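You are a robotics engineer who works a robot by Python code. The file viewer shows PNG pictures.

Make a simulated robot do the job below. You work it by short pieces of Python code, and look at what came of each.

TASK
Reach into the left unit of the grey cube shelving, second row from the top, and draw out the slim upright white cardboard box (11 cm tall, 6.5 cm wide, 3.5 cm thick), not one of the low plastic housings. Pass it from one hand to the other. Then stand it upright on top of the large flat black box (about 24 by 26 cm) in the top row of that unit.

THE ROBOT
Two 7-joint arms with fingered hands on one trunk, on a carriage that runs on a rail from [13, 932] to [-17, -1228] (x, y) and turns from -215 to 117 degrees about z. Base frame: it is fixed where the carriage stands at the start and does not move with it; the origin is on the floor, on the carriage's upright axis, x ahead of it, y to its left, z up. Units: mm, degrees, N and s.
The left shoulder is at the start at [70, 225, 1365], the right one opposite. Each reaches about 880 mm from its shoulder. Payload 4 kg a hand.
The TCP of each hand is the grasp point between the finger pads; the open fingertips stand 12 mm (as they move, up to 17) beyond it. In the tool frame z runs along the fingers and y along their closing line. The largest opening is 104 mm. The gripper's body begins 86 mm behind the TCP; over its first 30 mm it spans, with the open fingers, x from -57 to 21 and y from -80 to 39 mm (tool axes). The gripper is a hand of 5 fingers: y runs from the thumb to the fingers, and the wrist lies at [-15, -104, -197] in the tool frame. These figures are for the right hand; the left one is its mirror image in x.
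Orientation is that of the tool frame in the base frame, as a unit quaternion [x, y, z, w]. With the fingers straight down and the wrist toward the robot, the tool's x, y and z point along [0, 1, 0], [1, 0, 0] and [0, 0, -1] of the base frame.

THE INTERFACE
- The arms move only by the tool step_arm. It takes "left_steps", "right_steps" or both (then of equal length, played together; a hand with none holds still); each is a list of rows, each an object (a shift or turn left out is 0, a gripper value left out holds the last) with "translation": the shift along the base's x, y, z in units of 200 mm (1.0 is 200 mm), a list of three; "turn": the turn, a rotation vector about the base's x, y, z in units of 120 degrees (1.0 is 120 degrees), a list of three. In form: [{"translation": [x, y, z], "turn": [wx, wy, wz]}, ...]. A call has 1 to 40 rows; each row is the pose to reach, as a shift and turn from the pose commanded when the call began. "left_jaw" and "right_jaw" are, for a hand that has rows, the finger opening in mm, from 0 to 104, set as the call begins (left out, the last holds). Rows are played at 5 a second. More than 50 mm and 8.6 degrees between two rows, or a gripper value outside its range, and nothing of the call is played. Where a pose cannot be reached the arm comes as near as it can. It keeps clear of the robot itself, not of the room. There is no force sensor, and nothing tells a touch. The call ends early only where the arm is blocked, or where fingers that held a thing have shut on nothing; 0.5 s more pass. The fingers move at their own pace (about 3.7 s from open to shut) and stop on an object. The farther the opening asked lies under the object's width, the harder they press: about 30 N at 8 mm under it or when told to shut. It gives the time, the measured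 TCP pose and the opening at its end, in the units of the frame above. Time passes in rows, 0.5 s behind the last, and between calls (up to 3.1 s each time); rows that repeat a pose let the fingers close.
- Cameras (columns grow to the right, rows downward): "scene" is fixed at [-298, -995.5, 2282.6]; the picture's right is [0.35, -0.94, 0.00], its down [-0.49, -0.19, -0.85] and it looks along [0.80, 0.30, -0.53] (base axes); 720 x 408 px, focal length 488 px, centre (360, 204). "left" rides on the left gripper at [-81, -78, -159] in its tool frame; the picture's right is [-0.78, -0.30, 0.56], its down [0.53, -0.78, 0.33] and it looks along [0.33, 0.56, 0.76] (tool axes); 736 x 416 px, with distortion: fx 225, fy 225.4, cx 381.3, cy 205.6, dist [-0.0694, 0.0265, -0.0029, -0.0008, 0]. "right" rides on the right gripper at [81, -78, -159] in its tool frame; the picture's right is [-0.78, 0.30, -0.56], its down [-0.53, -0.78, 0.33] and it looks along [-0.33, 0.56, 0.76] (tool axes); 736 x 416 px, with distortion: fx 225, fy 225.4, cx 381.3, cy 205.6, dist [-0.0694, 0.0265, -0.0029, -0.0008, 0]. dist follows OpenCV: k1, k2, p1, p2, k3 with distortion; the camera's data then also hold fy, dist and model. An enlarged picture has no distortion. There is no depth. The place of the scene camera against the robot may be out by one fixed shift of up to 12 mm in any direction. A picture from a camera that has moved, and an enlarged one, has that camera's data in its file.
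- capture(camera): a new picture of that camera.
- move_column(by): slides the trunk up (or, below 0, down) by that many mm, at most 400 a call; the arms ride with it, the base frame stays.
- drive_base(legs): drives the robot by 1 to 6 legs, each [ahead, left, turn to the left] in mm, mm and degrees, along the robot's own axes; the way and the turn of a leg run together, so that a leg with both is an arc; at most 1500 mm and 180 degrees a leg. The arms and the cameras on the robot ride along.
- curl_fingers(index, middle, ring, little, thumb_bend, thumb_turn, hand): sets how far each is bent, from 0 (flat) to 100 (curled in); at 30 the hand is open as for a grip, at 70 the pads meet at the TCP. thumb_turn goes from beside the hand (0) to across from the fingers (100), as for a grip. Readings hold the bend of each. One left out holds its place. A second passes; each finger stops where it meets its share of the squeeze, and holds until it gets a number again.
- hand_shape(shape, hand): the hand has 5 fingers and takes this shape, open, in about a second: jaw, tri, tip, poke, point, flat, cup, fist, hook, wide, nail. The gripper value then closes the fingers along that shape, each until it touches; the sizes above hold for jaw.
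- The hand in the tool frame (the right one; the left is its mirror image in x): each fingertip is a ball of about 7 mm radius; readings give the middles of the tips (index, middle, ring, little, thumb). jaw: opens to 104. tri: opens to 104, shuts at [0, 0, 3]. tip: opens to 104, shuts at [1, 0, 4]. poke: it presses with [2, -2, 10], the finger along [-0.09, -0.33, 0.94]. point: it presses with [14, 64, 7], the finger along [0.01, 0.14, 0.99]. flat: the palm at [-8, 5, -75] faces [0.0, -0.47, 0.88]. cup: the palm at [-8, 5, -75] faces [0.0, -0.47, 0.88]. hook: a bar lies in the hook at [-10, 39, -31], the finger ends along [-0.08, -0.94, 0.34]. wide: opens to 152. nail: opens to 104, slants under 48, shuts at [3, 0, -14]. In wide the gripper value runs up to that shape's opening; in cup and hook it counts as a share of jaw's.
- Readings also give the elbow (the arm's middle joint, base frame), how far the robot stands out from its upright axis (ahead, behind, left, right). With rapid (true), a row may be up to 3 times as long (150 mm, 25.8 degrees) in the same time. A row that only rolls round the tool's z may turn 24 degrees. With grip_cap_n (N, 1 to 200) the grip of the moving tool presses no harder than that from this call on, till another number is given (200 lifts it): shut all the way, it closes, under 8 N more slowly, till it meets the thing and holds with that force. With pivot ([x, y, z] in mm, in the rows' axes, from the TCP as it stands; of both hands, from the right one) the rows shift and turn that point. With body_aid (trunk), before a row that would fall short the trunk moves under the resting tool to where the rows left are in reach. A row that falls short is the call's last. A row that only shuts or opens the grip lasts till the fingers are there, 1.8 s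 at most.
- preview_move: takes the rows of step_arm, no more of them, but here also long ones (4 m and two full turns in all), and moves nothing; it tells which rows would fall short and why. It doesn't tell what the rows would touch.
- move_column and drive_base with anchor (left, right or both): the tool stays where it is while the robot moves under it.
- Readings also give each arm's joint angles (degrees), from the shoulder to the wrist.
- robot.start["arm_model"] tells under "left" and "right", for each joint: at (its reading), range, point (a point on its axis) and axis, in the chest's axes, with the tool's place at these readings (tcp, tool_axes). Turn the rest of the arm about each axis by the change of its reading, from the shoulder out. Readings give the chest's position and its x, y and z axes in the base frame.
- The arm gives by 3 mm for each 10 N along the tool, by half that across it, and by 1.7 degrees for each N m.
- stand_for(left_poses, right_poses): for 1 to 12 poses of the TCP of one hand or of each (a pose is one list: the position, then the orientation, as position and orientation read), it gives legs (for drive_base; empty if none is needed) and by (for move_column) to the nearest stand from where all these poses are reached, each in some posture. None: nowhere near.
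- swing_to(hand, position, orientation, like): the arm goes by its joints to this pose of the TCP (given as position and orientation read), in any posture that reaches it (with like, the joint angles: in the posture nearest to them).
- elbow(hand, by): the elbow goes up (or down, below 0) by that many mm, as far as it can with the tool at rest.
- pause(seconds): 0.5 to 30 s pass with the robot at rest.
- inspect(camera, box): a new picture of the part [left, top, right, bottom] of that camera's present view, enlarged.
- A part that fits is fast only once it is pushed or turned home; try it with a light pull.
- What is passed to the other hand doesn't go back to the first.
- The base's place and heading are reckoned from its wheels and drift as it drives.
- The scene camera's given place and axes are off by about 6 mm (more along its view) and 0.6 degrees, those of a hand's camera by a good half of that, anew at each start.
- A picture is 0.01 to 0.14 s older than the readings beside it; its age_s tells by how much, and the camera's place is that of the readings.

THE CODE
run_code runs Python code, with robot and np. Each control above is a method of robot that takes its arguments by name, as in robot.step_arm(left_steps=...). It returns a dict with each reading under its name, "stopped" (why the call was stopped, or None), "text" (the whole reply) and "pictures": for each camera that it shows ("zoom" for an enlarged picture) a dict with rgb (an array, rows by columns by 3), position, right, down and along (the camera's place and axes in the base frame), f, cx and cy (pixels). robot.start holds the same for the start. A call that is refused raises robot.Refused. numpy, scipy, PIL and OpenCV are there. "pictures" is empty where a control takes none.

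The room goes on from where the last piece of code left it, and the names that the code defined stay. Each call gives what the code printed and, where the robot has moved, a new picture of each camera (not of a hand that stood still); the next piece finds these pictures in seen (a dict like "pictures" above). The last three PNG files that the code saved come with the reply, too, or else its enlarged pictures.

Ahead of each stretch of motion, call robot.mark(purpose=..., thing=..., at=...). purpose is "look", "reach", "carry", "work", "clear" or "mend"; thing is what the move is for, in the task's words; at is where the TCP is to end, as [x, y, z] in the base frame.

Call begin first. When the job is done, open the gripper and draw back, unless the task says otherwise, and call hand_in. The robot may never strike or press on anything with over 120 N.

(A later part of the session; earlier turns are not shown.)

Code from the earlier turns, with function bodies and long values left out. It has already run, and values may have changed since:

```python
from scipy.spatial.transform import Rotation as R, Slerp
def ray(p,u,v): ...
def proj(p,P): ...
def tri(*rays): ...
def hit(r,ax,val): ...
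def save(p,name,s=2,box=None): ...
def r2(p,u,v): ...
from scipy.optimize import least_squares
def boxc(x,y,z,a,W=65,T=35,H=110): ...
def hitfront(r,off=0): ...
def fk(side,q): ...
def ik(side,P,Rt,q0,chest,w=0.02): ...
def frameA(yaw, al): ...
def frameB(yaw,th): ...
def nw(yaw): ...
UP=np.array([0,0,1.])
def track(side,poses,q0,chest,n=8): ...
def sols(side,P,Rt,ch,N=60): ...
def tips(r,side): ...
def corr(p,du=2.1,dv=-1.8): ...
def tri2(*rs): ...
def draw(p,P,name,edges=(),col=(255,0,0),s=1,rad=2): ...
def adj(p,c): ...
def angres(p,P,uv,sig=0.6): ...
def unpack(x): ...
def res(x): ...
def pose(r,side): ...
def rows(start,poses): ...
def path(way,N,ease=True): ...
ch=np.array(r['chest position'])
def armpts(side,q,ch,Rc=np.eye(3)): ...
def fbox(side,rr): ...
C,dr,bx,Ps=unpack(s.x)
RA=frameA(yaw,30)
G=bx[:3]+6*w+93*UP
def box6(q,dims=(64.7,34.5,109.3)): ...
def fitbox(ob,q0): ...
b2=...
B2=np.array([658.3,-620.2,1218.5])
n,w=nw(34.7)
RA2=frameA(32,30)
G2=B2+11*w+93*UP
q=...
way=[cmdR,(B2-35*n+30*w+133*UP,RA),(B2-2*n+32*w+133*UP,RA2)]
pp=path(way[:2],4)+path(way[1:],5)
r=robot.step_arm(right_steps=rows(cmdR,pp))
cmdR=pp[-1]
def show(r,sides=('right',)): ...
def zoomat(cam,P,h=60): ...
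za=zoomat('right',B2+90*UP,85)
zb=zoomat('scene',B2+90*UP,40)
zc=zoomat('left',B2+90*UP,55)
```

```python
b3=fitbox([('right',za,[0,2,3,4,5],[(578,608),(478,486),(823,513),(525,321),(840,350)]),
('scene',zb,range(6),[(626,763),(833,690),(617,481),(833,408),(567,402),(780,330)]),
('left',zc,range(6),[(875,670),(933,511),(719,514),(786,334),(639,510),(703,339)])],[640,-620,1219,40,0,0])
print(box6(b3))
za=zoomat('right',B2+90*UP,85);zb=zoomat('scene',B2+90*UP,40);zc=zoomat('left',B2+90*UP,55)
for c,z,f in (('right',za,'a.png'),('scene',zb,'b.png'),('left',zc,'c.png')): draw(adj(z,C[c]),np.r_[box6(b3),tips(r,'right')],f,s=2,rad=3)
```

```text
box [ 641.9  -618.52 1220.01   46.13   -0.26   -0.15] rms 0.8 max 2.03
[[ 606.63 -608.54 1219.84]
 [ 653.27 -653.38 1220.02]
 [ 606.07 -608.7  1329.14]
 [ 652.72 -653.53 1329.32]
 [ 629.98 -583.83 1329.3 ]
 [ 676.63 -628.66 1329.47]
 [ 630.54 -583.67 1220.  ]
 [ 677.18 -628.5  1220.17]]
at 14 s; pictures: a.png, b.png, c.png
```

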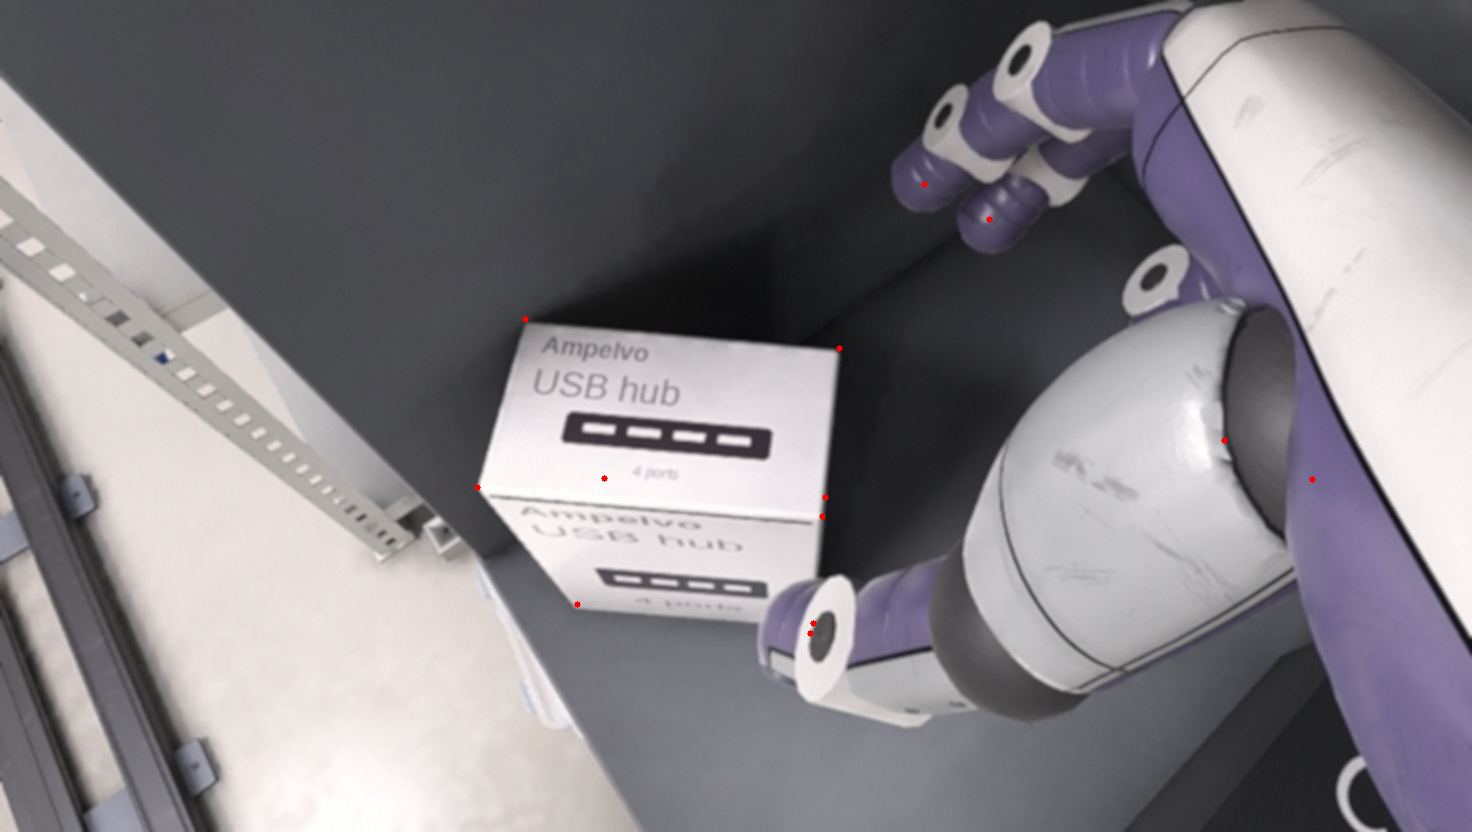

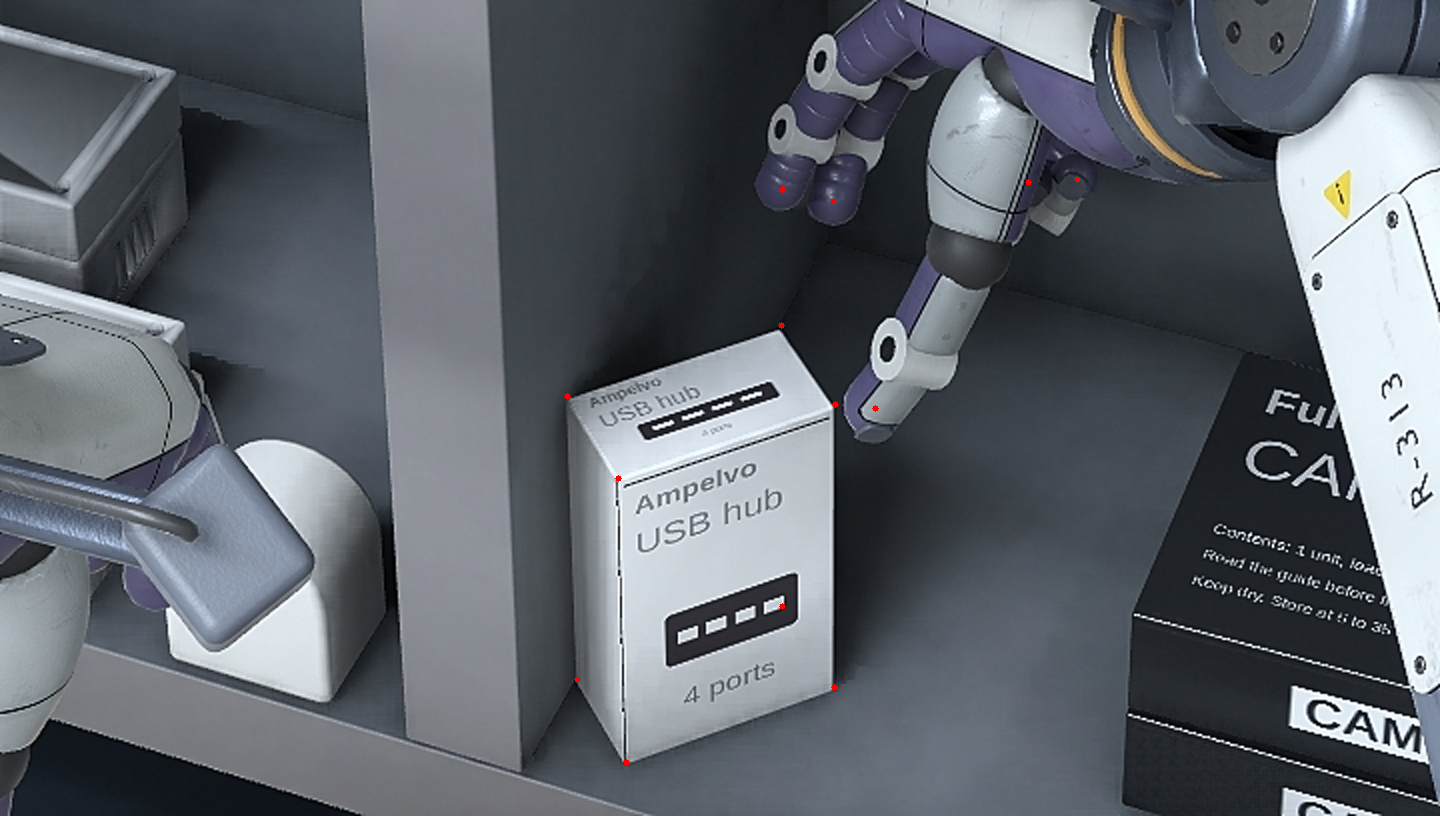

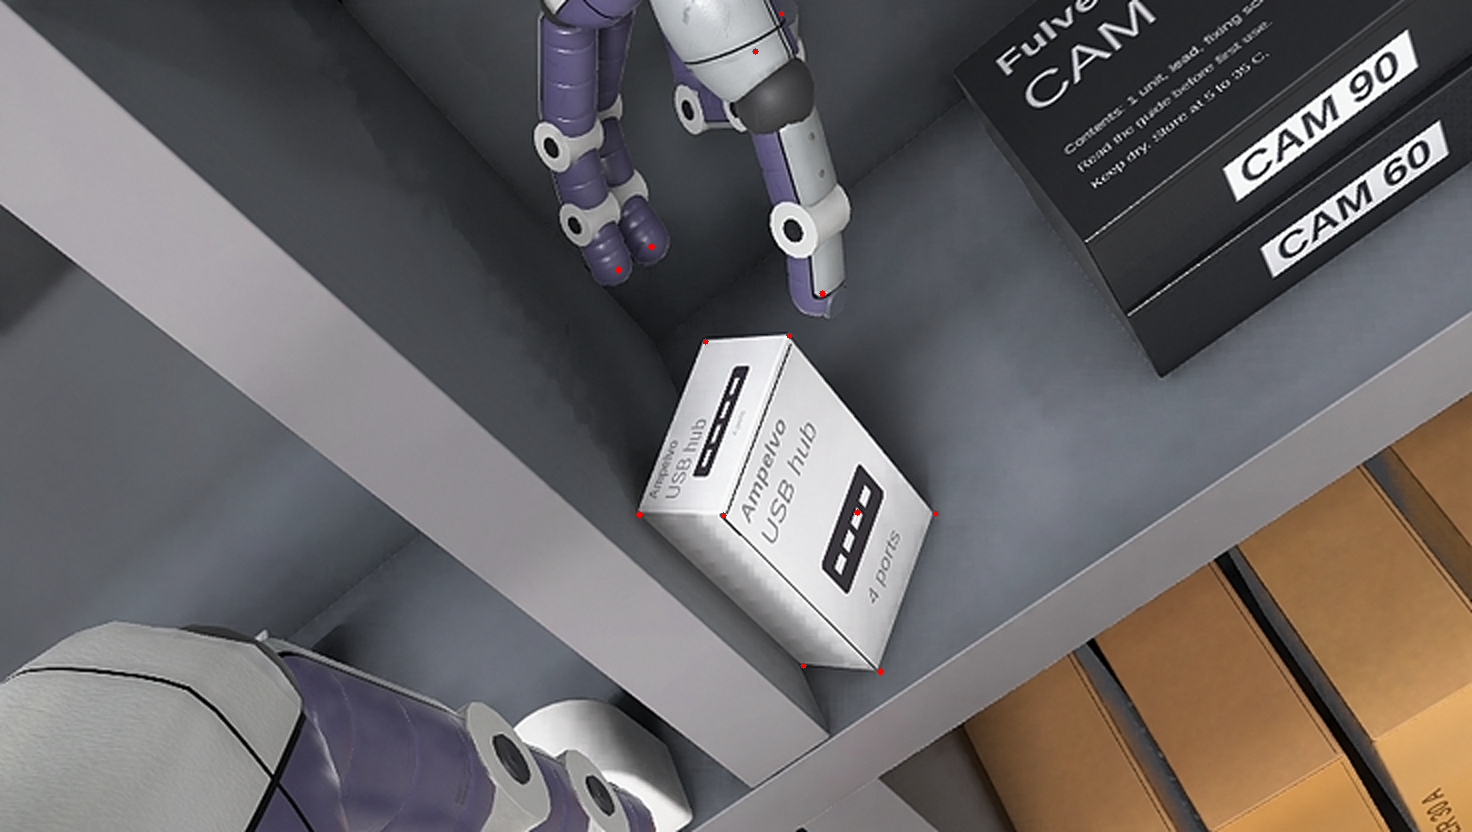

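```python
B3=np.array([641.9,-618.5,1219.3]);n,w=nw(46.1)
G3=B3+12.5*w-1.5*n+93*UP
for yw in (40,43,46):
  for al in (22,30,38):
    q,e=ik('right',G3,frameA(yw,al),np.array(r['right_joint angles']),ch);pts=fk('right',q)[2]+ch
    d=(pts[3]-pts[5])[:2];d/=np.linalg.norm(d);v=np.array([588,-934])-pts[5][:2]
    t=robot.preview_move(right_steps=rows(cmdR,[(G3+14*w+38*UP,frameA(yw-3,al)),(G3,frameA(yw,al))]))['text'].split('\n')[0]
    print(yw,al,q.round(0),round(e,1),pts[5].round(0),pts[3].round(0),round(abs(d[0]*v[1]-d[1]*v[0])),(G3+frameA(yw,al)@[8,35,4]).round(1),t)
```

```text
40 22 [  91.   22.  -68.   64.  -81.   73. -172.] 0.0 [ 626. -763. 1490.] [ 384. -941. 1379.] 115 [ 670.9 -598.9 1311.6] every row is in reach
40 30 [  82.   18.  -49.   60.  -89.   81. -172.] 1.0 [ 641. -781. 1476.] [ 389. -920. 1333.] 109 [ 670.9 -598.9 1312.8] every row is in reach
40 38 [  79.   16.  -41.   57.  -90.   84. -172.] 2.3 [ 653. -797. 1459.] [ 390. -909. 1314.] 101 [ 671.  -599.  1314.1] every row is in reach
43 22 [  86.   20.  -56.   65.  -90.   79. -172.] 10.5 [ 623. -761. 1490.] [ 388. -929. 1351.] 121 [ 669.4 -597.9 1311.6] right hand would fall short: row 1, 2 (row 1: joint 7 at its end (1 is at the shoulder); short by 4.0 mm and 3.0 degrees; another posture of the arm reaches the last pose; with body_aid the robot looks for a place from which the rows are in reach)
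43 30 [  82.   18.  -48.   62.  -90.   82. -172.] 12.9 [ 637. -778. 1477.] [ 389. -919. 1330.] 111 [ 669.4 -597.8 1312.8] right hand would fall short: row 1, 2 (row 1: joint 7 at its end (1 is at the shoulder); short by 6.0 mm and 3.0 degrees; another posture of the arm reaches the last pose; with body_aid the robot looks for a place from which the rows are in reach)
43 38 [  78.   16.  -40.   58.  -90.   86. -172.] 13.8 [ 650. -795. 1461.] [ 390. -907. 1312.] 103 [ 669.5 -598.  1314.1] right hand would fall short: row 1, 2 (row 1: joint 7 at its end (1 is at the shoulder); short by 5.0 mm and 3.0 degrees; another posture of the arm reaches the last pose; with body_aid the robot looks for a place from which the rows are in reach)
46 22 [  85.   20.  -56.   66.  -90.   80. -172.] 22.6 [ 618. -759. 1491.] [ 387. -930. 1348.] 123 [ 667.8 -596.9 1311.6] right hand would fall short: row 1, 2 (row 1: joint 7 at its end (1 is at the shoulder); short by 11.0 mm and 7.0 degrees; another posture of the arm reaches the last pose; with body_aid the robot looks for a place from which the rows are in reach)
46 30 [  81.   18.  -47.   63.  -90.   83. -172.] 24.7 [ 633. -776. 1478.] [ 389. -918. 1327.] 114 [ 667.8 -596.9 1312.8] right hand would fall short: row 1, 2 (row 1: joint 7 at its end (1 is at the shoulder); short by 9.0 mm and 6.0 degrees; another posture of the arm reaches the last pose; with body_aid the robot looks for a place from which the rows are in reach)
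46 38 [  78.   15.  -40.   59.  -90.   87. -172.] 25.3 [ 648. -792. 1463.] [ 390. -906. 1310.] 106 [ 667.9 -597.  1314.1] right hand would fall short: row 1, 2 (row 1: joint 7 at its end (1 is at the shoulder); short by 10.0 mm and 8.0 degrees; another posture of the arm reaches the last pose; with body_aid the robot looks for a place from which the rows are in reach)
at 14 s; pictures: scene
```

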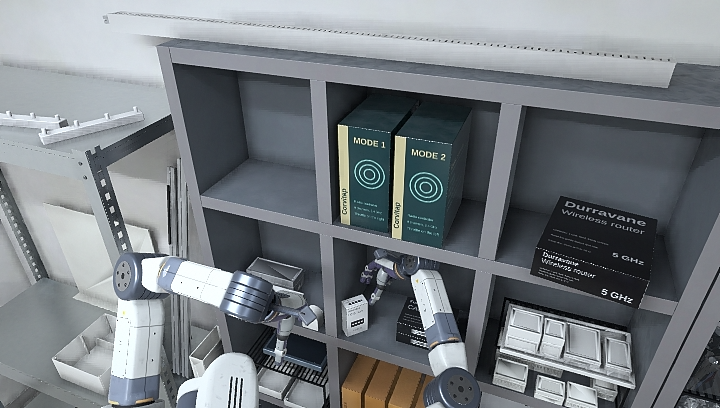

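```python
RA3=frameA(38,30);G3=B3+9*w-1.5*n+93*UP
pp=path([cmdR,(G3,RA3)],7)
t=robot.preview_move(right_steps=rows(cmdR,pp))['text'];print(t)
assert t.startswith('every row')
robot.mark(purpose="reach",thing="slim upright white cardboard box",at=G3.tolist())
r=robot.step_arm(right_steps=rows(cmdR,pp),right_jaw=58);cmdR=pp[-1];show(r);print(G3)
za=zoomat('right',B3+90*UP,85);zb=zoomat('scene',B3+80*UP,40);zc=zoomat('left',B3+80*UP,50)
for c,z,f in (('right',za,'a.png'),('scene',zb,'b.png'),('left',zc,'c.png')): draw(adj(z,C[c]),np.r_[box6(b3),tips(r,'right')],f,s=1,rad=2)
```

```text
every row is in reach
right fingertips at the last pose, as now bent (base frame): [[676.0, -592.0, 1313.0], [686.0, -603.0, 1304.0], [672.0, -669.0, 1347.0], [679.0, -680.0, 1348.0], [611.0, -652.0, 1310.0]]
t 15.3 stopped None chest [-8.9, -605.1, 1365.2]
right [647.6, -626.7, 1312.8] [0.425, 0.867, 0.113, -0.233] gap 58.3 q [88.6, 23.7, -65.1, 63.4, -77.7, 71.8, -169.2] el [381.7, -942.9, 1367.0] 
  tips [[9.1, 36.7, 4.1], [-9.2, 36.2, 4.8], [-24.8, -6.9, -55.1], [-36.2, -8.4, -61.8], [0.0, -36.2, 3.3]] [48.0, 48.0, 95.0, 96.0, 47.0, 100.0]
["right joints allow a turn about the tool's z of: [100.0, 0.0]"]
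[ 647.34 -625.82 1312.3 ]
at 15 s; pictures: scene, right, a.png, b.png, c.png
```

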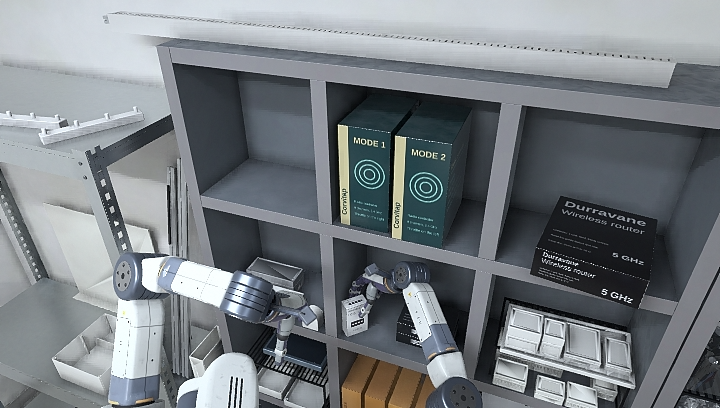

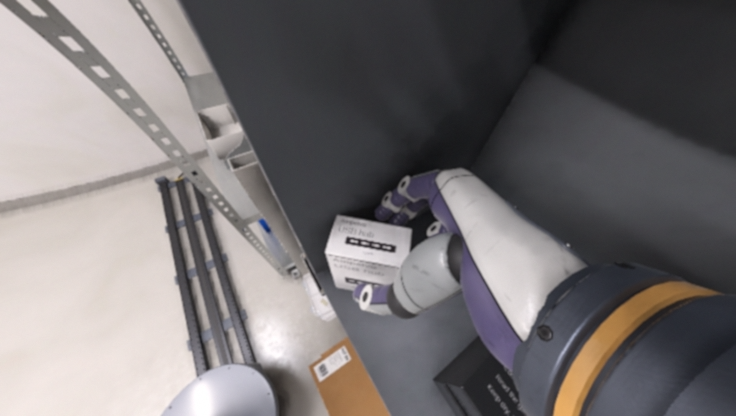

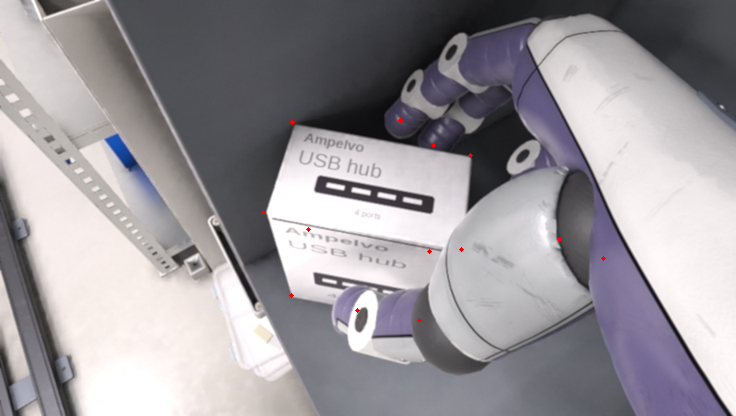

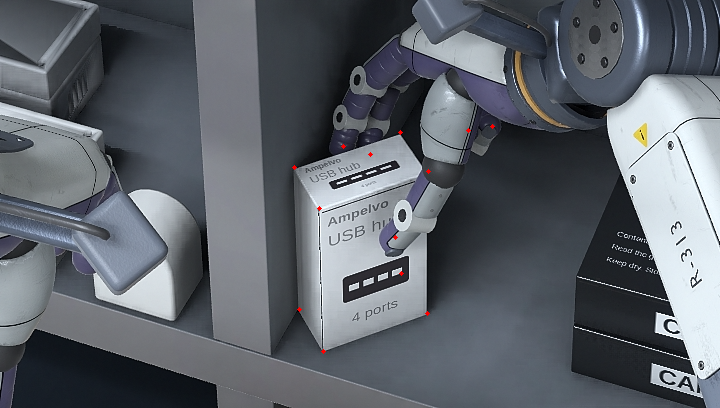

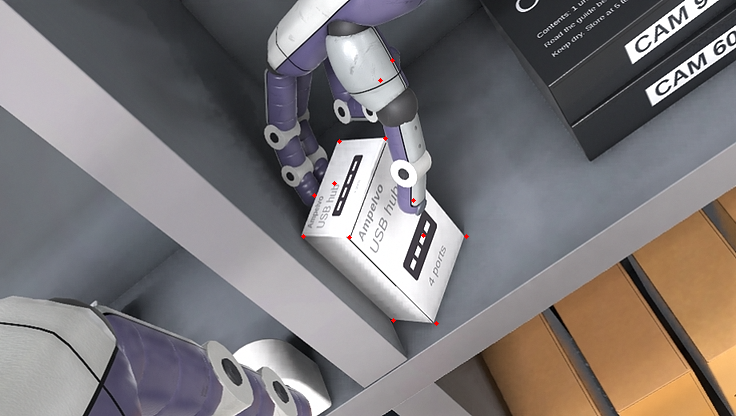

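```python
r=robot.step_arm(right_steps=[{"translation":[0,0,0]}],right_jaw=0,grip_cap_n=12);show(r)
za=zoomat('right',B3+90*UP,85);zb=zoomat('scene',B3+80*UP,40);zc=zoomat('left',B3+80*UP,50)
for c,z,f in (('right',za,'a.png'),('scene',zb,'b.png'),('left',zc,'c.png')): draw(adj(z,C[c]),np.r_[box6(b3),tips(r,'right')],f,s=1,rad=2)
```

```text
t 17.3 stopped None chest [-9.0, -605.1, 1365.2]
right [647.5, -626.9, 1312.3] [0.426, 0.867, 0.112, -0.233] gap 31.0 q [88.6, 23.7, -65.1, 63.4, -77.7, 71.8, -169.2] el [383.5, -946.5, 1367.8] 
  tips [[9.6, 19.5, 3.8], [-8.7, 23.3, 4.3], [-26.0, -6.9, -59.2], [-36.5, -8.1, -66.5], [-0.6, -25.0, 3.3]] [60.0, 58.0, 98.0, 99.0, 58.0, 100.0]
["right joints allow a turn about the tool's z of: [100.0, 0.0]"]
at 17 s; pictures: scene, right, a.png, b.png, c.png
```

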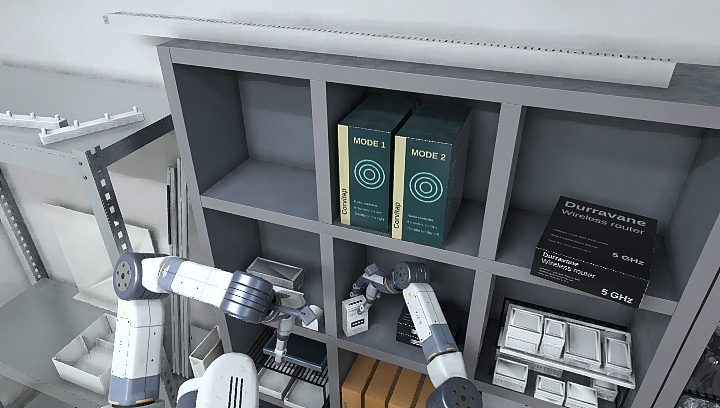

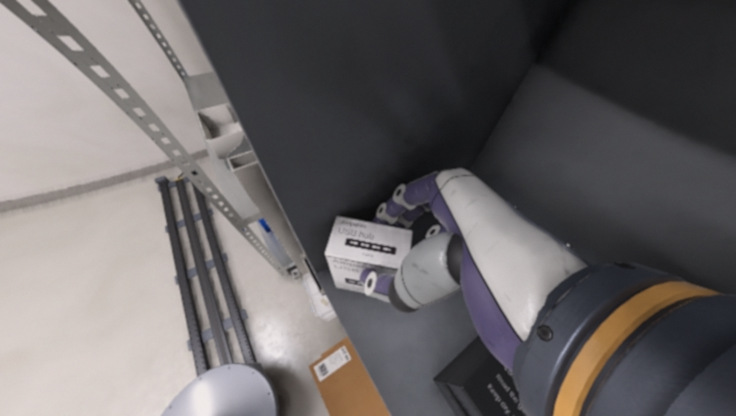

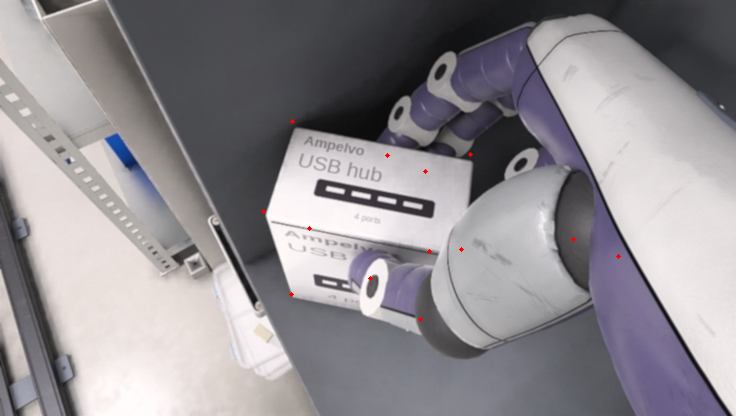

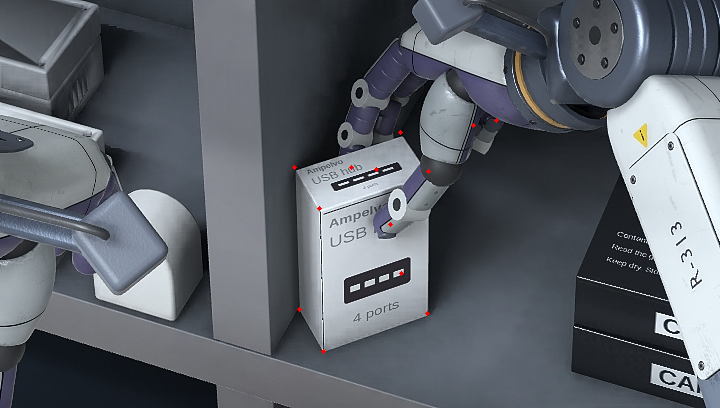

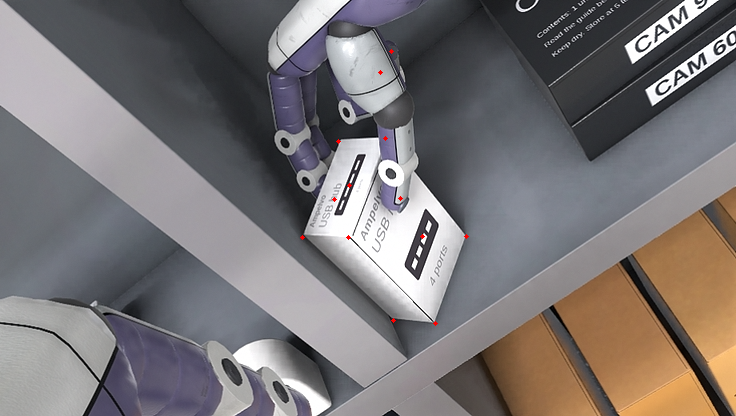

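```python
H=np.array([465,-645,1280.]);n0,w0=nw(0)
Rz=R.from_euler('z',-46.1,degrees=True).as_matrix()
PH=H+Rz@(G3-B3);RH=Rz@RA3
RB=frameB(0,25);GB=H-6*w0+55*UP;PBpre=GB-85*RB[:,2]
pr=path([cmdR,(G3+[-8,-16,22],frameA(36,30)),(np.array([540,-655,1350.]),frameA(22,30)),(PH,RH)],17)
cmdL=pose(r,'left')
pl=path([cmdL,(np.array([380,-545,1450.]),frameA(0,-35)),(PBpre,RB)],17)
print(robot.preview_move(right_steps=rows(cmdR,pr),left_steps=rows(cmdL,pl))['text'])
def spheres(side,P,Rt):
    m=1 if side=='right' else -1
    L=np.array([[81,-78,-159,25],[-15,-104,-197,52],[-15,-60,-140,45],[-15,-10,-95,42],[-15,25,-65,40],[0,55,-20,22],[0,58,3,17],[0,-45,-55,22],[0,-58,-5,16]],float)
    return (L[:,:3]*[m,1,1])@Rt.T+P,L[:,3]
ql=np.array(r['left_joint angles']);qr=np.array(r['right_joint angles'])
for (a,Ra),(b,Rb) in zip(pr,pl):
    A,ra=spheres('right',a,Ra);Bq,rb=spheres('left',b,Rb)
    bxp=(box6(b3)-G3)@RA3@Ra.T+a
    ql,e=ik('left',b,Rb,ql,ch);qr,e2=ik('right',a,Ra,qr,ch)
    print(a.round(0),b.round(0),round((np.linalg.norm(A[:,None]-Bq[None],axis=2)-ra[:,None]-rb[None]).min()),'box xmax,ymax,zmin',bxp[:,0].max().round(0),bxp[:,1].max().round(0),bxp[:,2].min().round(0),ql.round(0),qr.round(0))
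```

```text
every row is in reach
left fingertips at the last pose, as now bent (base frame): [[522.0, -568.0, 1376.0], [523.0, -562.0, 1360.0], [524.0, -551.0, 1346.0], [521.0, -527.0, 1340.0], [405.0, -564.0, 1371.0]]
right fingertips at the last pose, as now bent (base frame): [[485.0, -647.0, 1374.0], [486.0, -662.0, 1366.0], [449.0, -704.0, 1412.0], [447.0, -716.0, 1412.0], [440.0, -649.0, 1370.0]]
[ 646. -630. 1318.] [ 307. -614. 1522.] 195 box xmax,ymax,zmin 676.0 -588.0 1226.0 [ 139.   17.  -68.  104.  109. -110.   94.] [  89.   24.  -65.   63.  -77.   72. -169.]
[ 644. -637. 1327.] [ 312. -606. 1518.] 191 box xmax,ymax,zmin 673.0 -594.0 1235.0 [ 138.   19.  -68.  106.  108. -109.   95.] [  90.   25.  -65.   64.  -77.   73. -168.]
[ 639. -642. 1335.] [ 318. -596. 1512.] 186 box xmax,ymax,zmin 668.0 -599.0 1242.0 [ 136.   23.  -67.  109.  107. -106.   96.] [  90.   26.  -65.   67.  -78.   73. -166.]
[ 628. -646. 1339.] [ 325. -584. 1504.] 175 box xmax,ymax,zmin 658.0 -602.0 1246.0 [ 134.   27.  -66.  113.  106. -104.   97.] [  90.   29.  -65.   72.  -79.   72. -161.]
[ 610. -649. 1342.] [ 334. -573. 1495.] 159 box xmax,ymax,zmin 640.0 -605.0 1250.0 [ 131.   32.  -65.  117.  105. -100.   98.] [  90.   32.  -65.   79.  -81.   70. -154.]
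[ 586. -652. 1345.] [ 344. -562. 1485.] 142 box xmax,ymax,zmin 615.0 -608.0 1252.0 [127.  37. -64. 120. 103. -97.  98.] [  90.   36.  -66.   87.  -83.   69. -147.]
[ 561. -654. 1347.] [ 355. -553. 1474.] 129 box xmax,ymax,zmin 590.0 -609.0 1255.0 [123.  42. -63. 123. 101. -92.  98.] [  91.   39.  -66.   95.  -85.   68. -139.]
[ 541. -655. 1350.] [ 368. -547. 1462.] 124 box xmax,ymax,zmin 569.0 -610.0 1257.0 [119.  46. -63. 126.  99. -87.  98.] [  91.   42.  -66.  101.  -88.   68. -131.]
[ 525. -655. 1353.] [ 380. -545. 1450.] 121 box xmax,ymax,zmin 552.0 -610.0 1261.0 [114.  50. -63. 129.  95. -81.  99.] [  93.   44.  -66.  107.  -91.   69. -122.]
[ 511. -655. 1357.] [ 393. -545. 1437.] 111 box xmax,ymax,zmin 537.0 -610.0 1264.0 [110.  54. -63. 131.  92. -74. 100.] [  94.   45.  -67.  111.  -94.   70. -114.]
[ 498. -655. 1360.] [ 407. -546. 1424.] 101 box xmax,ymax,zmin 523.0 -610.0 1268.0 [105.  57. -64. 132.  88. -68. 100.] [  96.   46.  -67.  115.  -97.   72. -106.]
[ 488. -655. 1363.] [ 420. -547. 1412.] 93 box xmax,ymax,zmin 511.0 -610.0 1271.0 [100.  59. -64. 133.  84. -61. 101.] [  97.   46.  -67.  119. -100.   75.  -99.]
[ 479. -655. 1366.] [ 432. -550. 1401.] 82 box xmax,ymax,zmin 501.0 -611.0 1274.0 [ 96.  60. -65. 133.  80. -55. 102.] [  98.   45.  -67.  121. -101.   77.  -93.]
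[ 472. -654. 1368.] [ 444. -553. 1390.] 72 box xmax,ymax,zmin 493.0 -611.0 1276.0 [ 92.  61. -66. 133.  77. -50. 103.] [ 100.   45.  -68.  123. -103.   80.  -87.]
[ 468. -654. 1371.] [ 453. -556. 1382.] 67 box xmax,ymax,zmin 488.0 -612.0 1278.0 [ 89.  61. -67. 133.  73. -46. 105.] [ 101.   44.  -68.  124. -103.   82.  -83.]
[ 465. -654. 1372.] [ 460. -560. 1375.] 63 box xmax,ymax,zmin 484.0 -612.0 1280.0 [ 86.  61. -67. 132.  70. -42. 106.] [ 102.   44.  -68.  125. -104.   83.  -80.]
[ 464. -654. 1373.] [ 465. -562. 1371.] 59 box xmax,ymax,zmin 482.0 -612.0 1281.0 [ 85.  61. -67. 132.  68. -41. 107.] [ 102.   44.  -68.  125. -104.   84.  -79.]
at 17 s; pictures: scene
```

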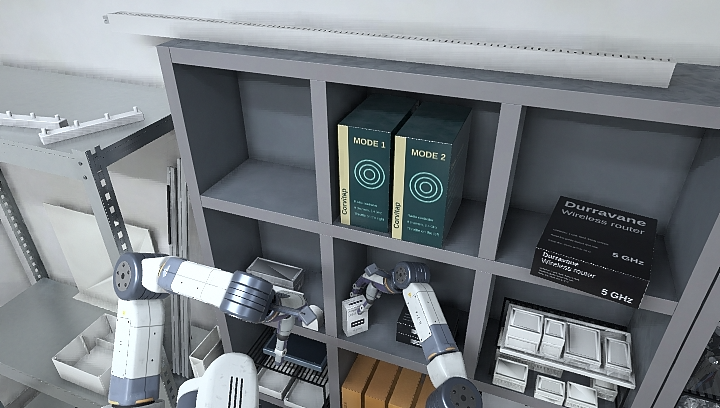

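```python
robot.mark(purpose="carry",thing="slim upright white cardboard box",at=PH.tolist())
r=robot.hand_shape(shape="tri",hand="left")
r=robot.step_arm(right_steps=rows(cmdR,pr),left_steps=rows(cmdL,pl),left_jaw=72);cmdR=pr[-1];cmdL=pl[-1]
show(r,('right','left'));print(cmdR[0],cmdL[0])
bH=np.r_[H,0,0,0]
za=zoomat('right',H+80*UP,80);zb=zoomat('scene',H+60*UP,40);zc=zoomat('left',H+60*UP,70)
for c,z,f in (('right',za,'a.png'),('scene',zb,'b.png'),('left',zc,'c.png')): draw(adj(z,C[c]),np.r_[box6(bH),tips(r,'right'),tips(r,'left')],f,s=2,rad=3)
```

```text
t 22.1 stopped None chest [-8.9, -605.0, 1364.7]
right [462.9, -654.0, 1372.8] [0.729, 0.633, 0.194, -0.172] gap 30.1 q [103.3, 44.6, -69.5, 125.4, -103.6, 83.4, -78.5] el [315.9, -1053.3, 1430.9] 
  tips [[9.6, 19.5, 3.8], [-9.0, 22.3, 4.0], [-25.2, -3.5, -65.2], [-36.9, -4.4, -71.1], [0.4, -23.4, 2.8]] [60.0, 59.0, 100.0, 100.0, 58.0, 100.0]
left [462.3, -562.6, 1372.1] [0.596, 0.596, -0.38, 0.381] gap 73.0 q [92.4, 61.2, -76.4, 131.4, 67.4, -36.7, 110.0] el [235.3, -87.6, 1378.6] 
  tips [[-8.3, 42.2, 4.1], [8.7, 42.9, 4.1], [24.6, -7.1, -55.5], [36.7, -8.7, -62.5], [0.0, -44.2, 2.7]] [42.0, 42.0, 95.0, 96.0, 42.0, 99.0]
["left joints allow a turn about the tool's z of: [360.0, -140.0]", "right joints allow a turn about the tool's z of: [310.0, -70.0]"]
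[ 463.5 -654.  1373. ] [ 465.   -561.96 1370.92]
at 22 s; pictures: scene, right, left, a.png, b.png, c.png
```

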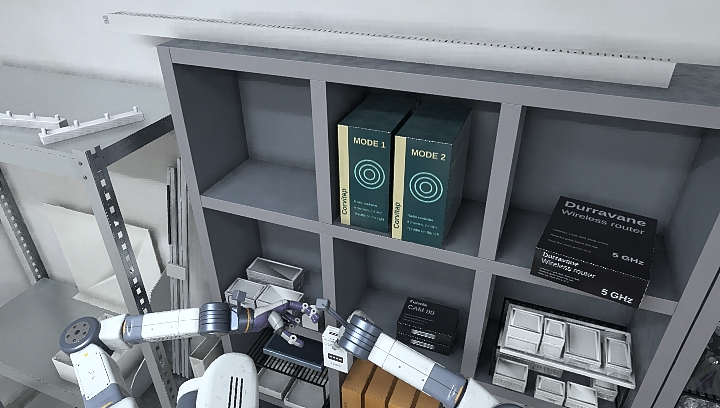

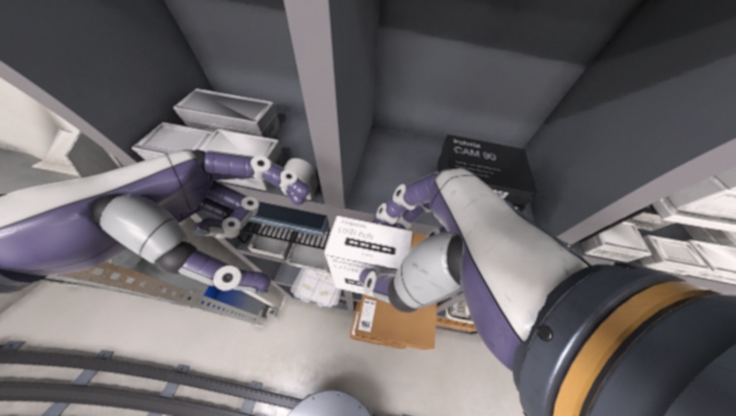

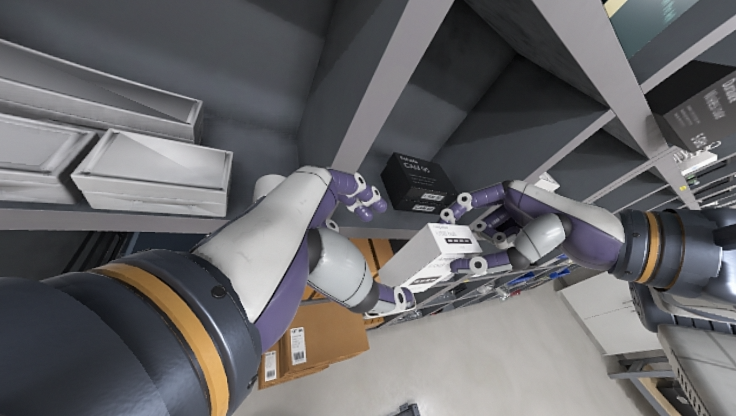

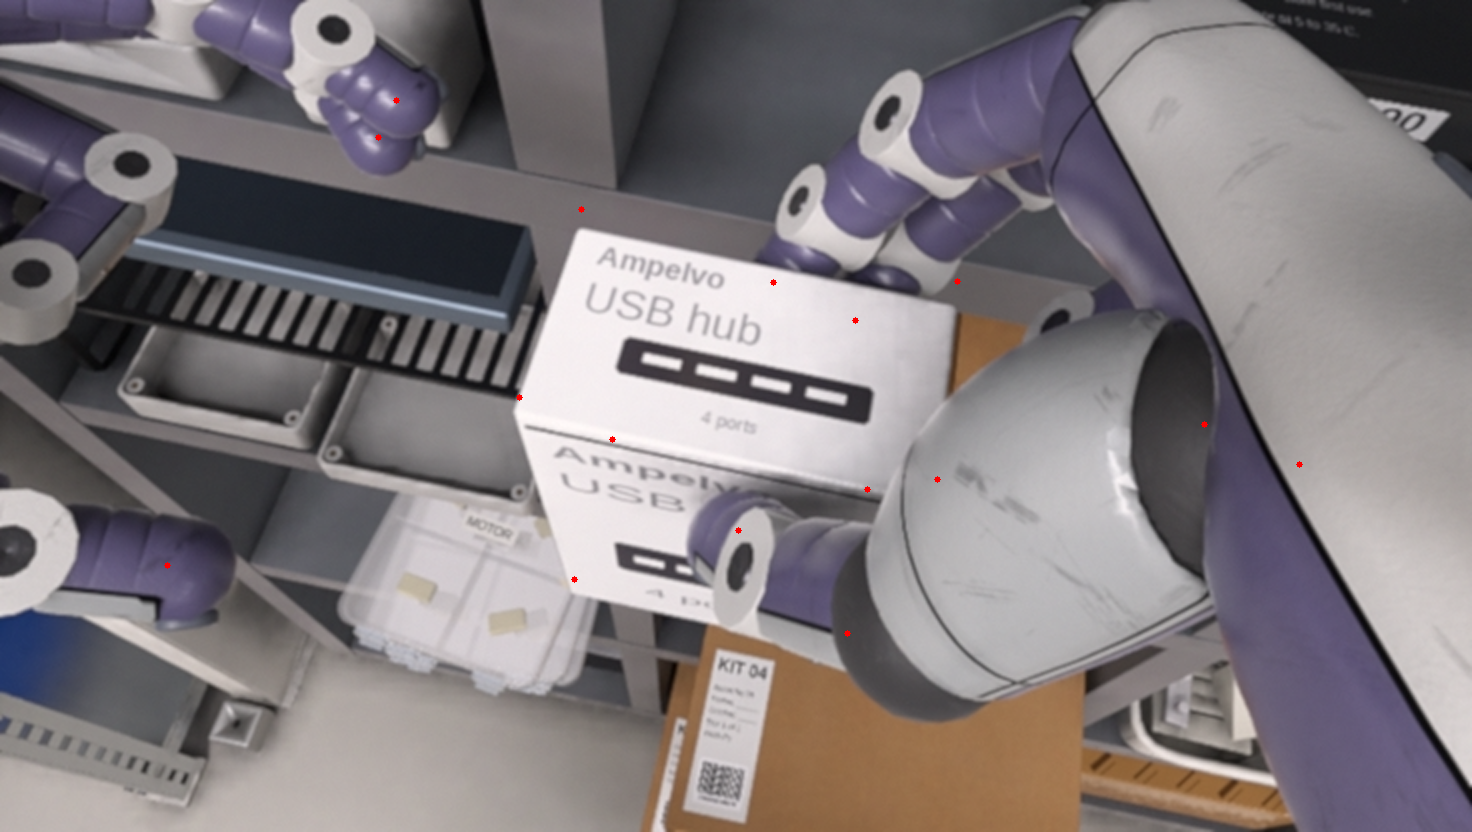

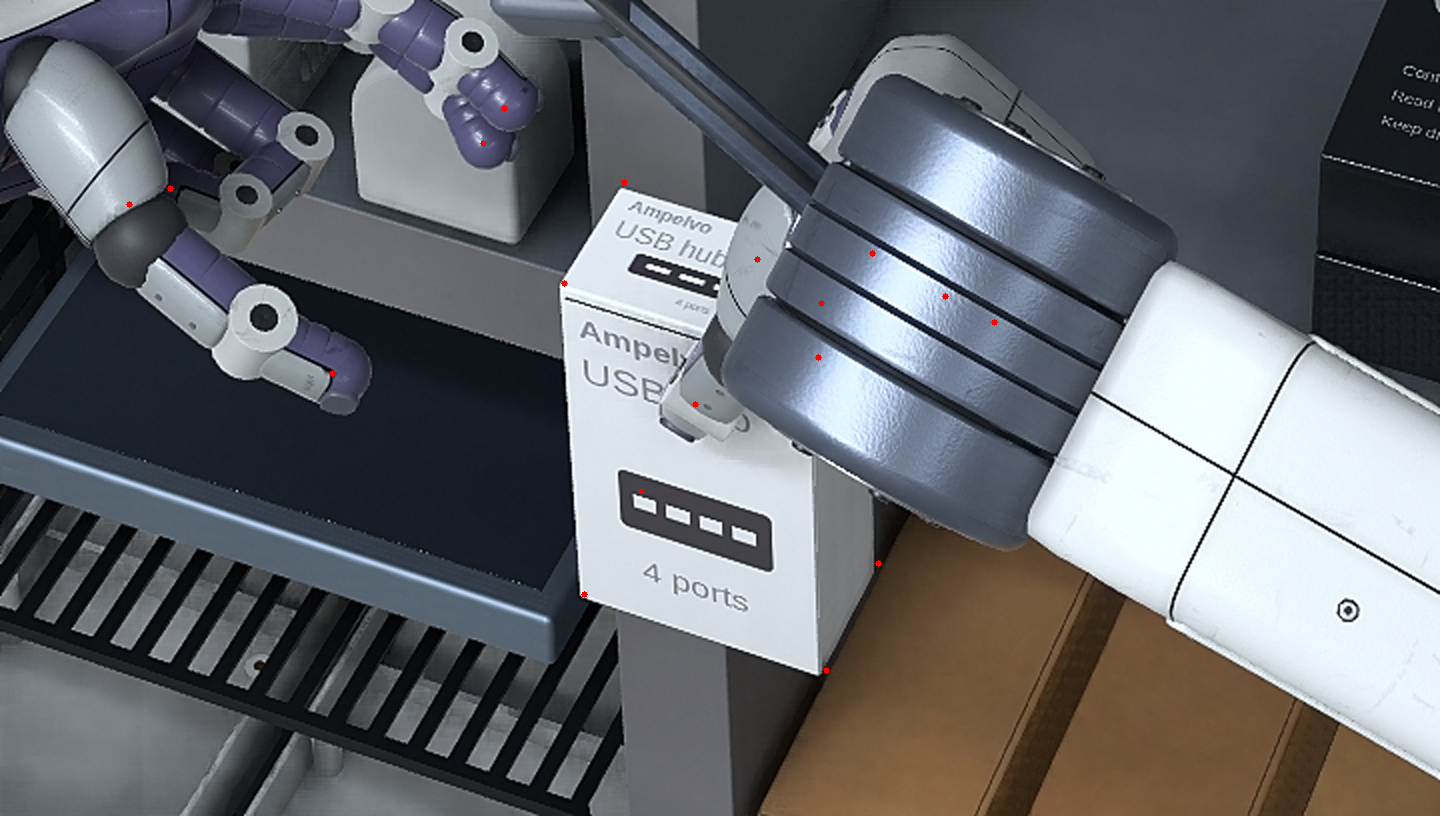

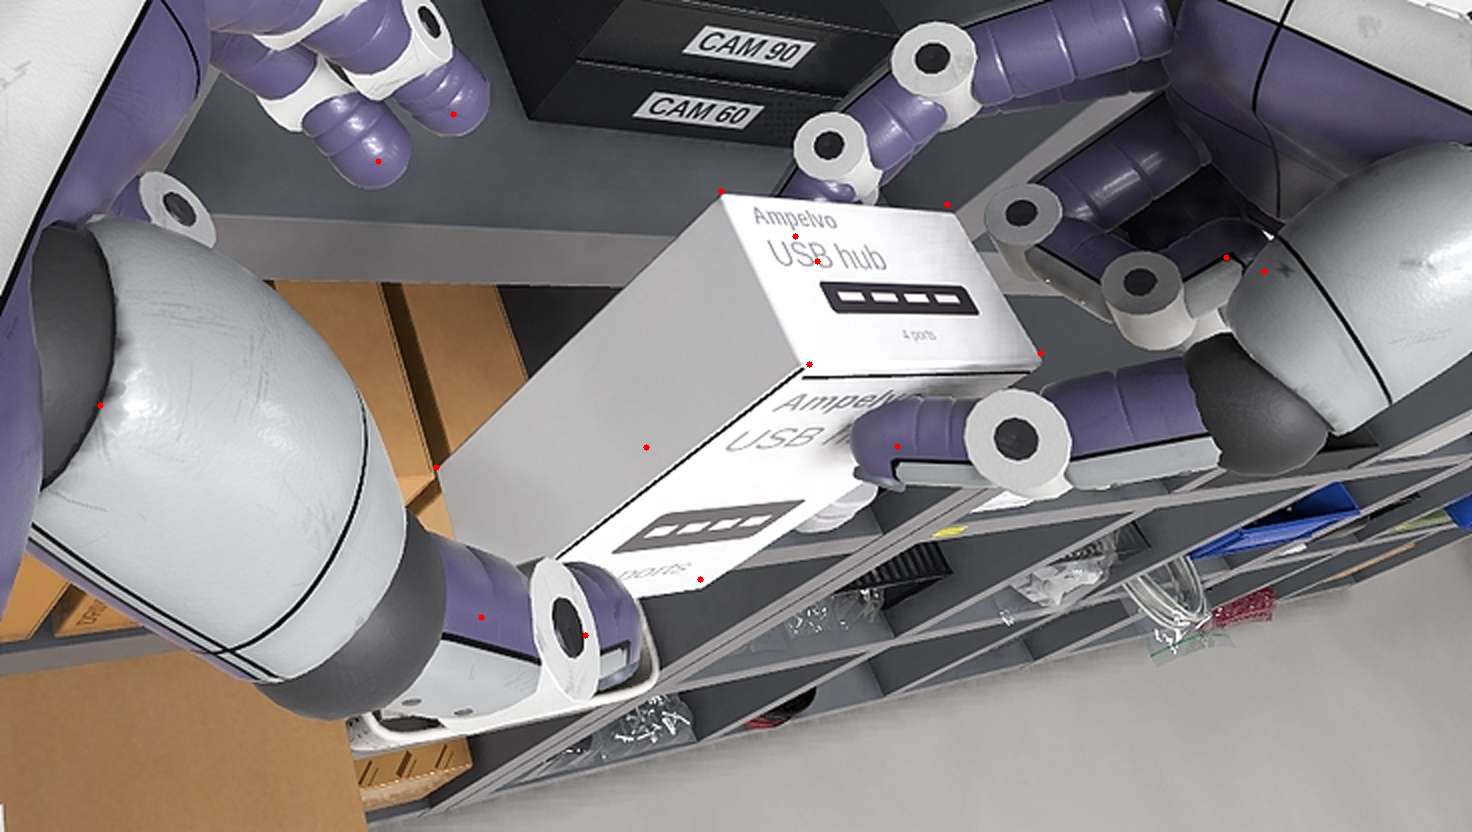

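```python
b4=fitbox([('right',za,[0,2,4,5],[(574,593),(515,410),(579,227),(955,305)]),
('scene',zb,[0,1,2,4,7],[(580,594),(820,675),(561,288),(621,187),(874,566)]),
('left',zc,[1,2,3,4,5,6],[(701,588),(802,366),(1043,361),(721,194),(951,210),(437,469)])],bH)
cmdL=pose(r,'left')
Rb4=R.from_euler('ZYX',b4[3:],degrees=True).as_matrix()
GB=b4[:3]+Rb4@[0,5,56];RB2=Rb4@RB
pl=path([cmdL,(GB,RB2)],7)
robot.mark(purpose="reach",thing="slim upright white cardboard box, held by the other hand",at=GB.tolist())
r=robot.step_arm(left_steps=rows(cmdL,pl));cmdL=pl[-1]
show(r,('right','left'));print(cmdL[0])
za=zoomat('right',H+80*UP,80);zb=zoomat('scene',H+60*UP,40);zc=zoomat('left',H+60*UP,90)
for c,z,f in (('right',za,'a.png'),('scene',zb,'b.png'),('left',zc,'c.png')): draw(adj(z,C[c]),np.r_[box6(b4),tips(r,'left')],f,s=1,rad=2)
```

```text
box [ 463.37 -644.83 1279.69   -0.64   -0.06   -0.06] rms 0.84 max 2.18
t 24.0 stopped None chest [-7.9, -604.0, 1360.8]
right [462.9, -653.9, 1373.2] [0.728, 0.634, 0.195, -0.172] gap 29.5 q [103.6, 44.4, -69.3, 125.1, -103.2, 83.6, -78.7] el [313.4, -1053.9, 1425.7] 
  tips [[9.6, 19.5, 3.8], [-7.6, 21.6, 3.9], [-25.2, -3.5, -65.2], [-36.9, -4.4, -71.1], [0.2, -23.6, 2.8]] [60.0, 59.0, 100.0, 100.0, 57.0, 100.0]
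left [464.8, -640.0, 1336.1] [0.601, 0.591, -0.384, 0.378] gap 73.0 q [86.7, 46.5, -77.4, 129.8, 47.7, -42.5, 124.5] el [304.4, -144.8, 1352.8] 
  tips [[-8.3, 42.2, 4.1], [8.7, 42.9, 4.1], [24.6, -7.1, -55.5], [36.7, -8.7, -62.5], [0.0, -44.2, 2.7]] [42.0, 42.0, 95.0, 96.0, 42.0, 99.0]
["left joints allow a turn about the tool's z of: [360.0, -140.0]"]
[ 463.37 -639.77 1335.68]
at 24 s; pictures: scene, left, a.png, b.png, c.png
```

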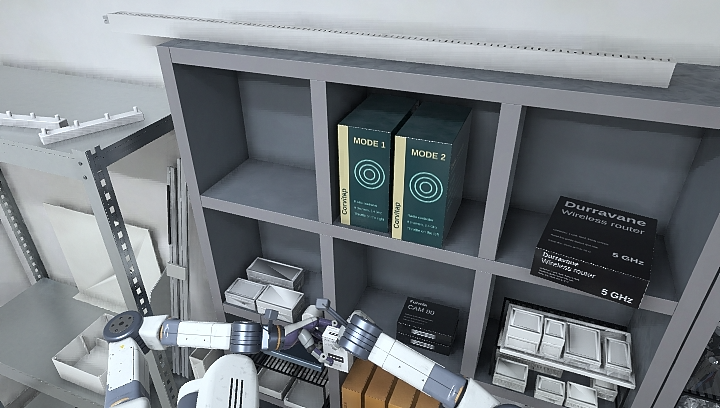

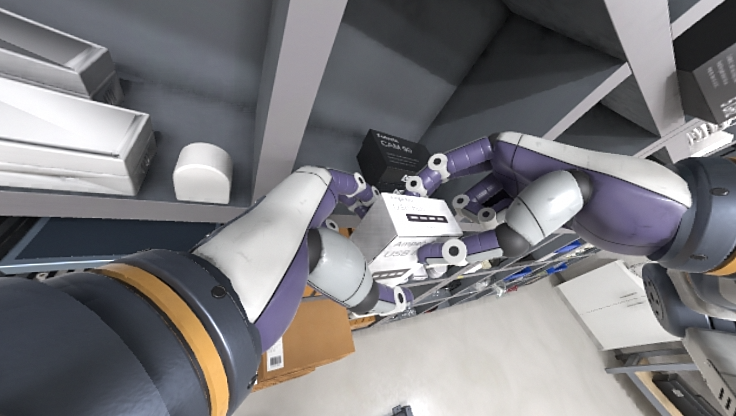

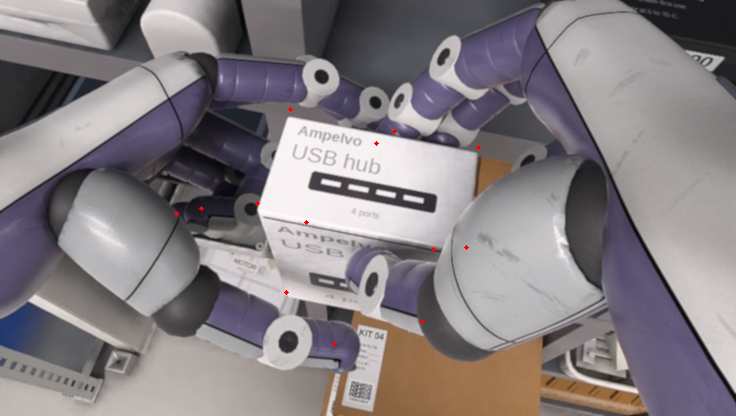

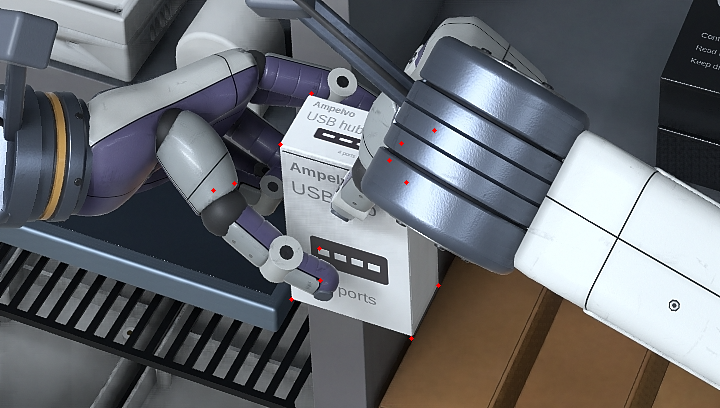

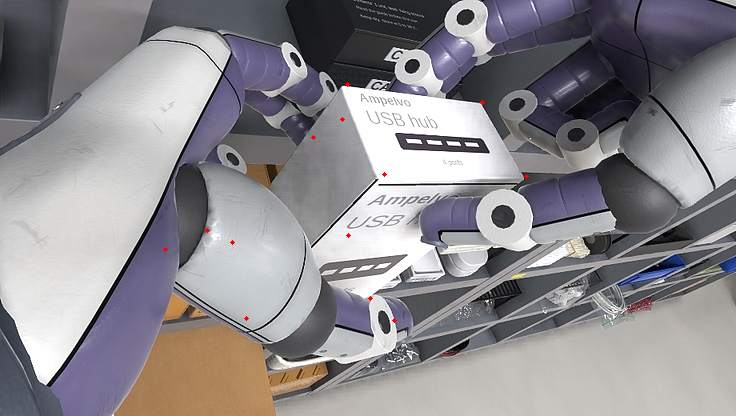

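```python
r=robot.step_arm(left_steps=[{"translation":[0,0,0]}],left_jaw=0,grip_cap_n=14)
show(r,('right','left'))
za=zoomat('right',H+80*UP,80);zb=zoomat('scene',H+60*UP,40);zc=zoomat('left',H+60*UP,90)
for c,z,f in (('right',za,'a.png'),('scene',zb,'b.png'),('left',zc,'c.png')): draw(adj(z,C[c]),np.r_[box6(b4),tips(r,'left')],f,s=1,rad=2)
```

```text
t 26.6 stopped None chest [-7.9, -604.0, 1360.8]
right [463.2, -653.9, 1373.0] [0.728, 0.634, 0.195, -0.172] gap 29.5 q [103.6, 44.4, -69.3, 125.1, -103.2, 83.6, -78.7] el [313.4, -1053.9, 1425.7] 
  tips [[9.6, 19.5, 3.8], [-7.6, 21.6, 3.9], [-25.2, -3.5, -65.2], [-36.9, -4.4, -71.1], [1.2, -24.0, 2.7]] [60.0, 59.0, 100.0, 100.0, 58.0, 100.0]
left [465.0, -639.9, 1335.8] [0.601, 0.591, -0.383, 0.378] gap 29.5 q [86.7, 46.5, -77.4, 129.7, 47.7, -42.5, 124.5] el [304.4, -144.8, 1352.8] 
  tips [[-8.5, 18.1, 3.1], [8.8, 18.8, 4.9], [25.9, -7.1, -60.9], [36.0, -7.0, -66.5], [0.4, -24.6, 2.9]] [61.0, 61.0, 99.0, 100.0, 56.0, 100.0]
["left joints allow a turn about the tool's z of: [360.0, -140.0]"]
at 27 s; pictures: scene, left, a.png, b.png, c.png
```

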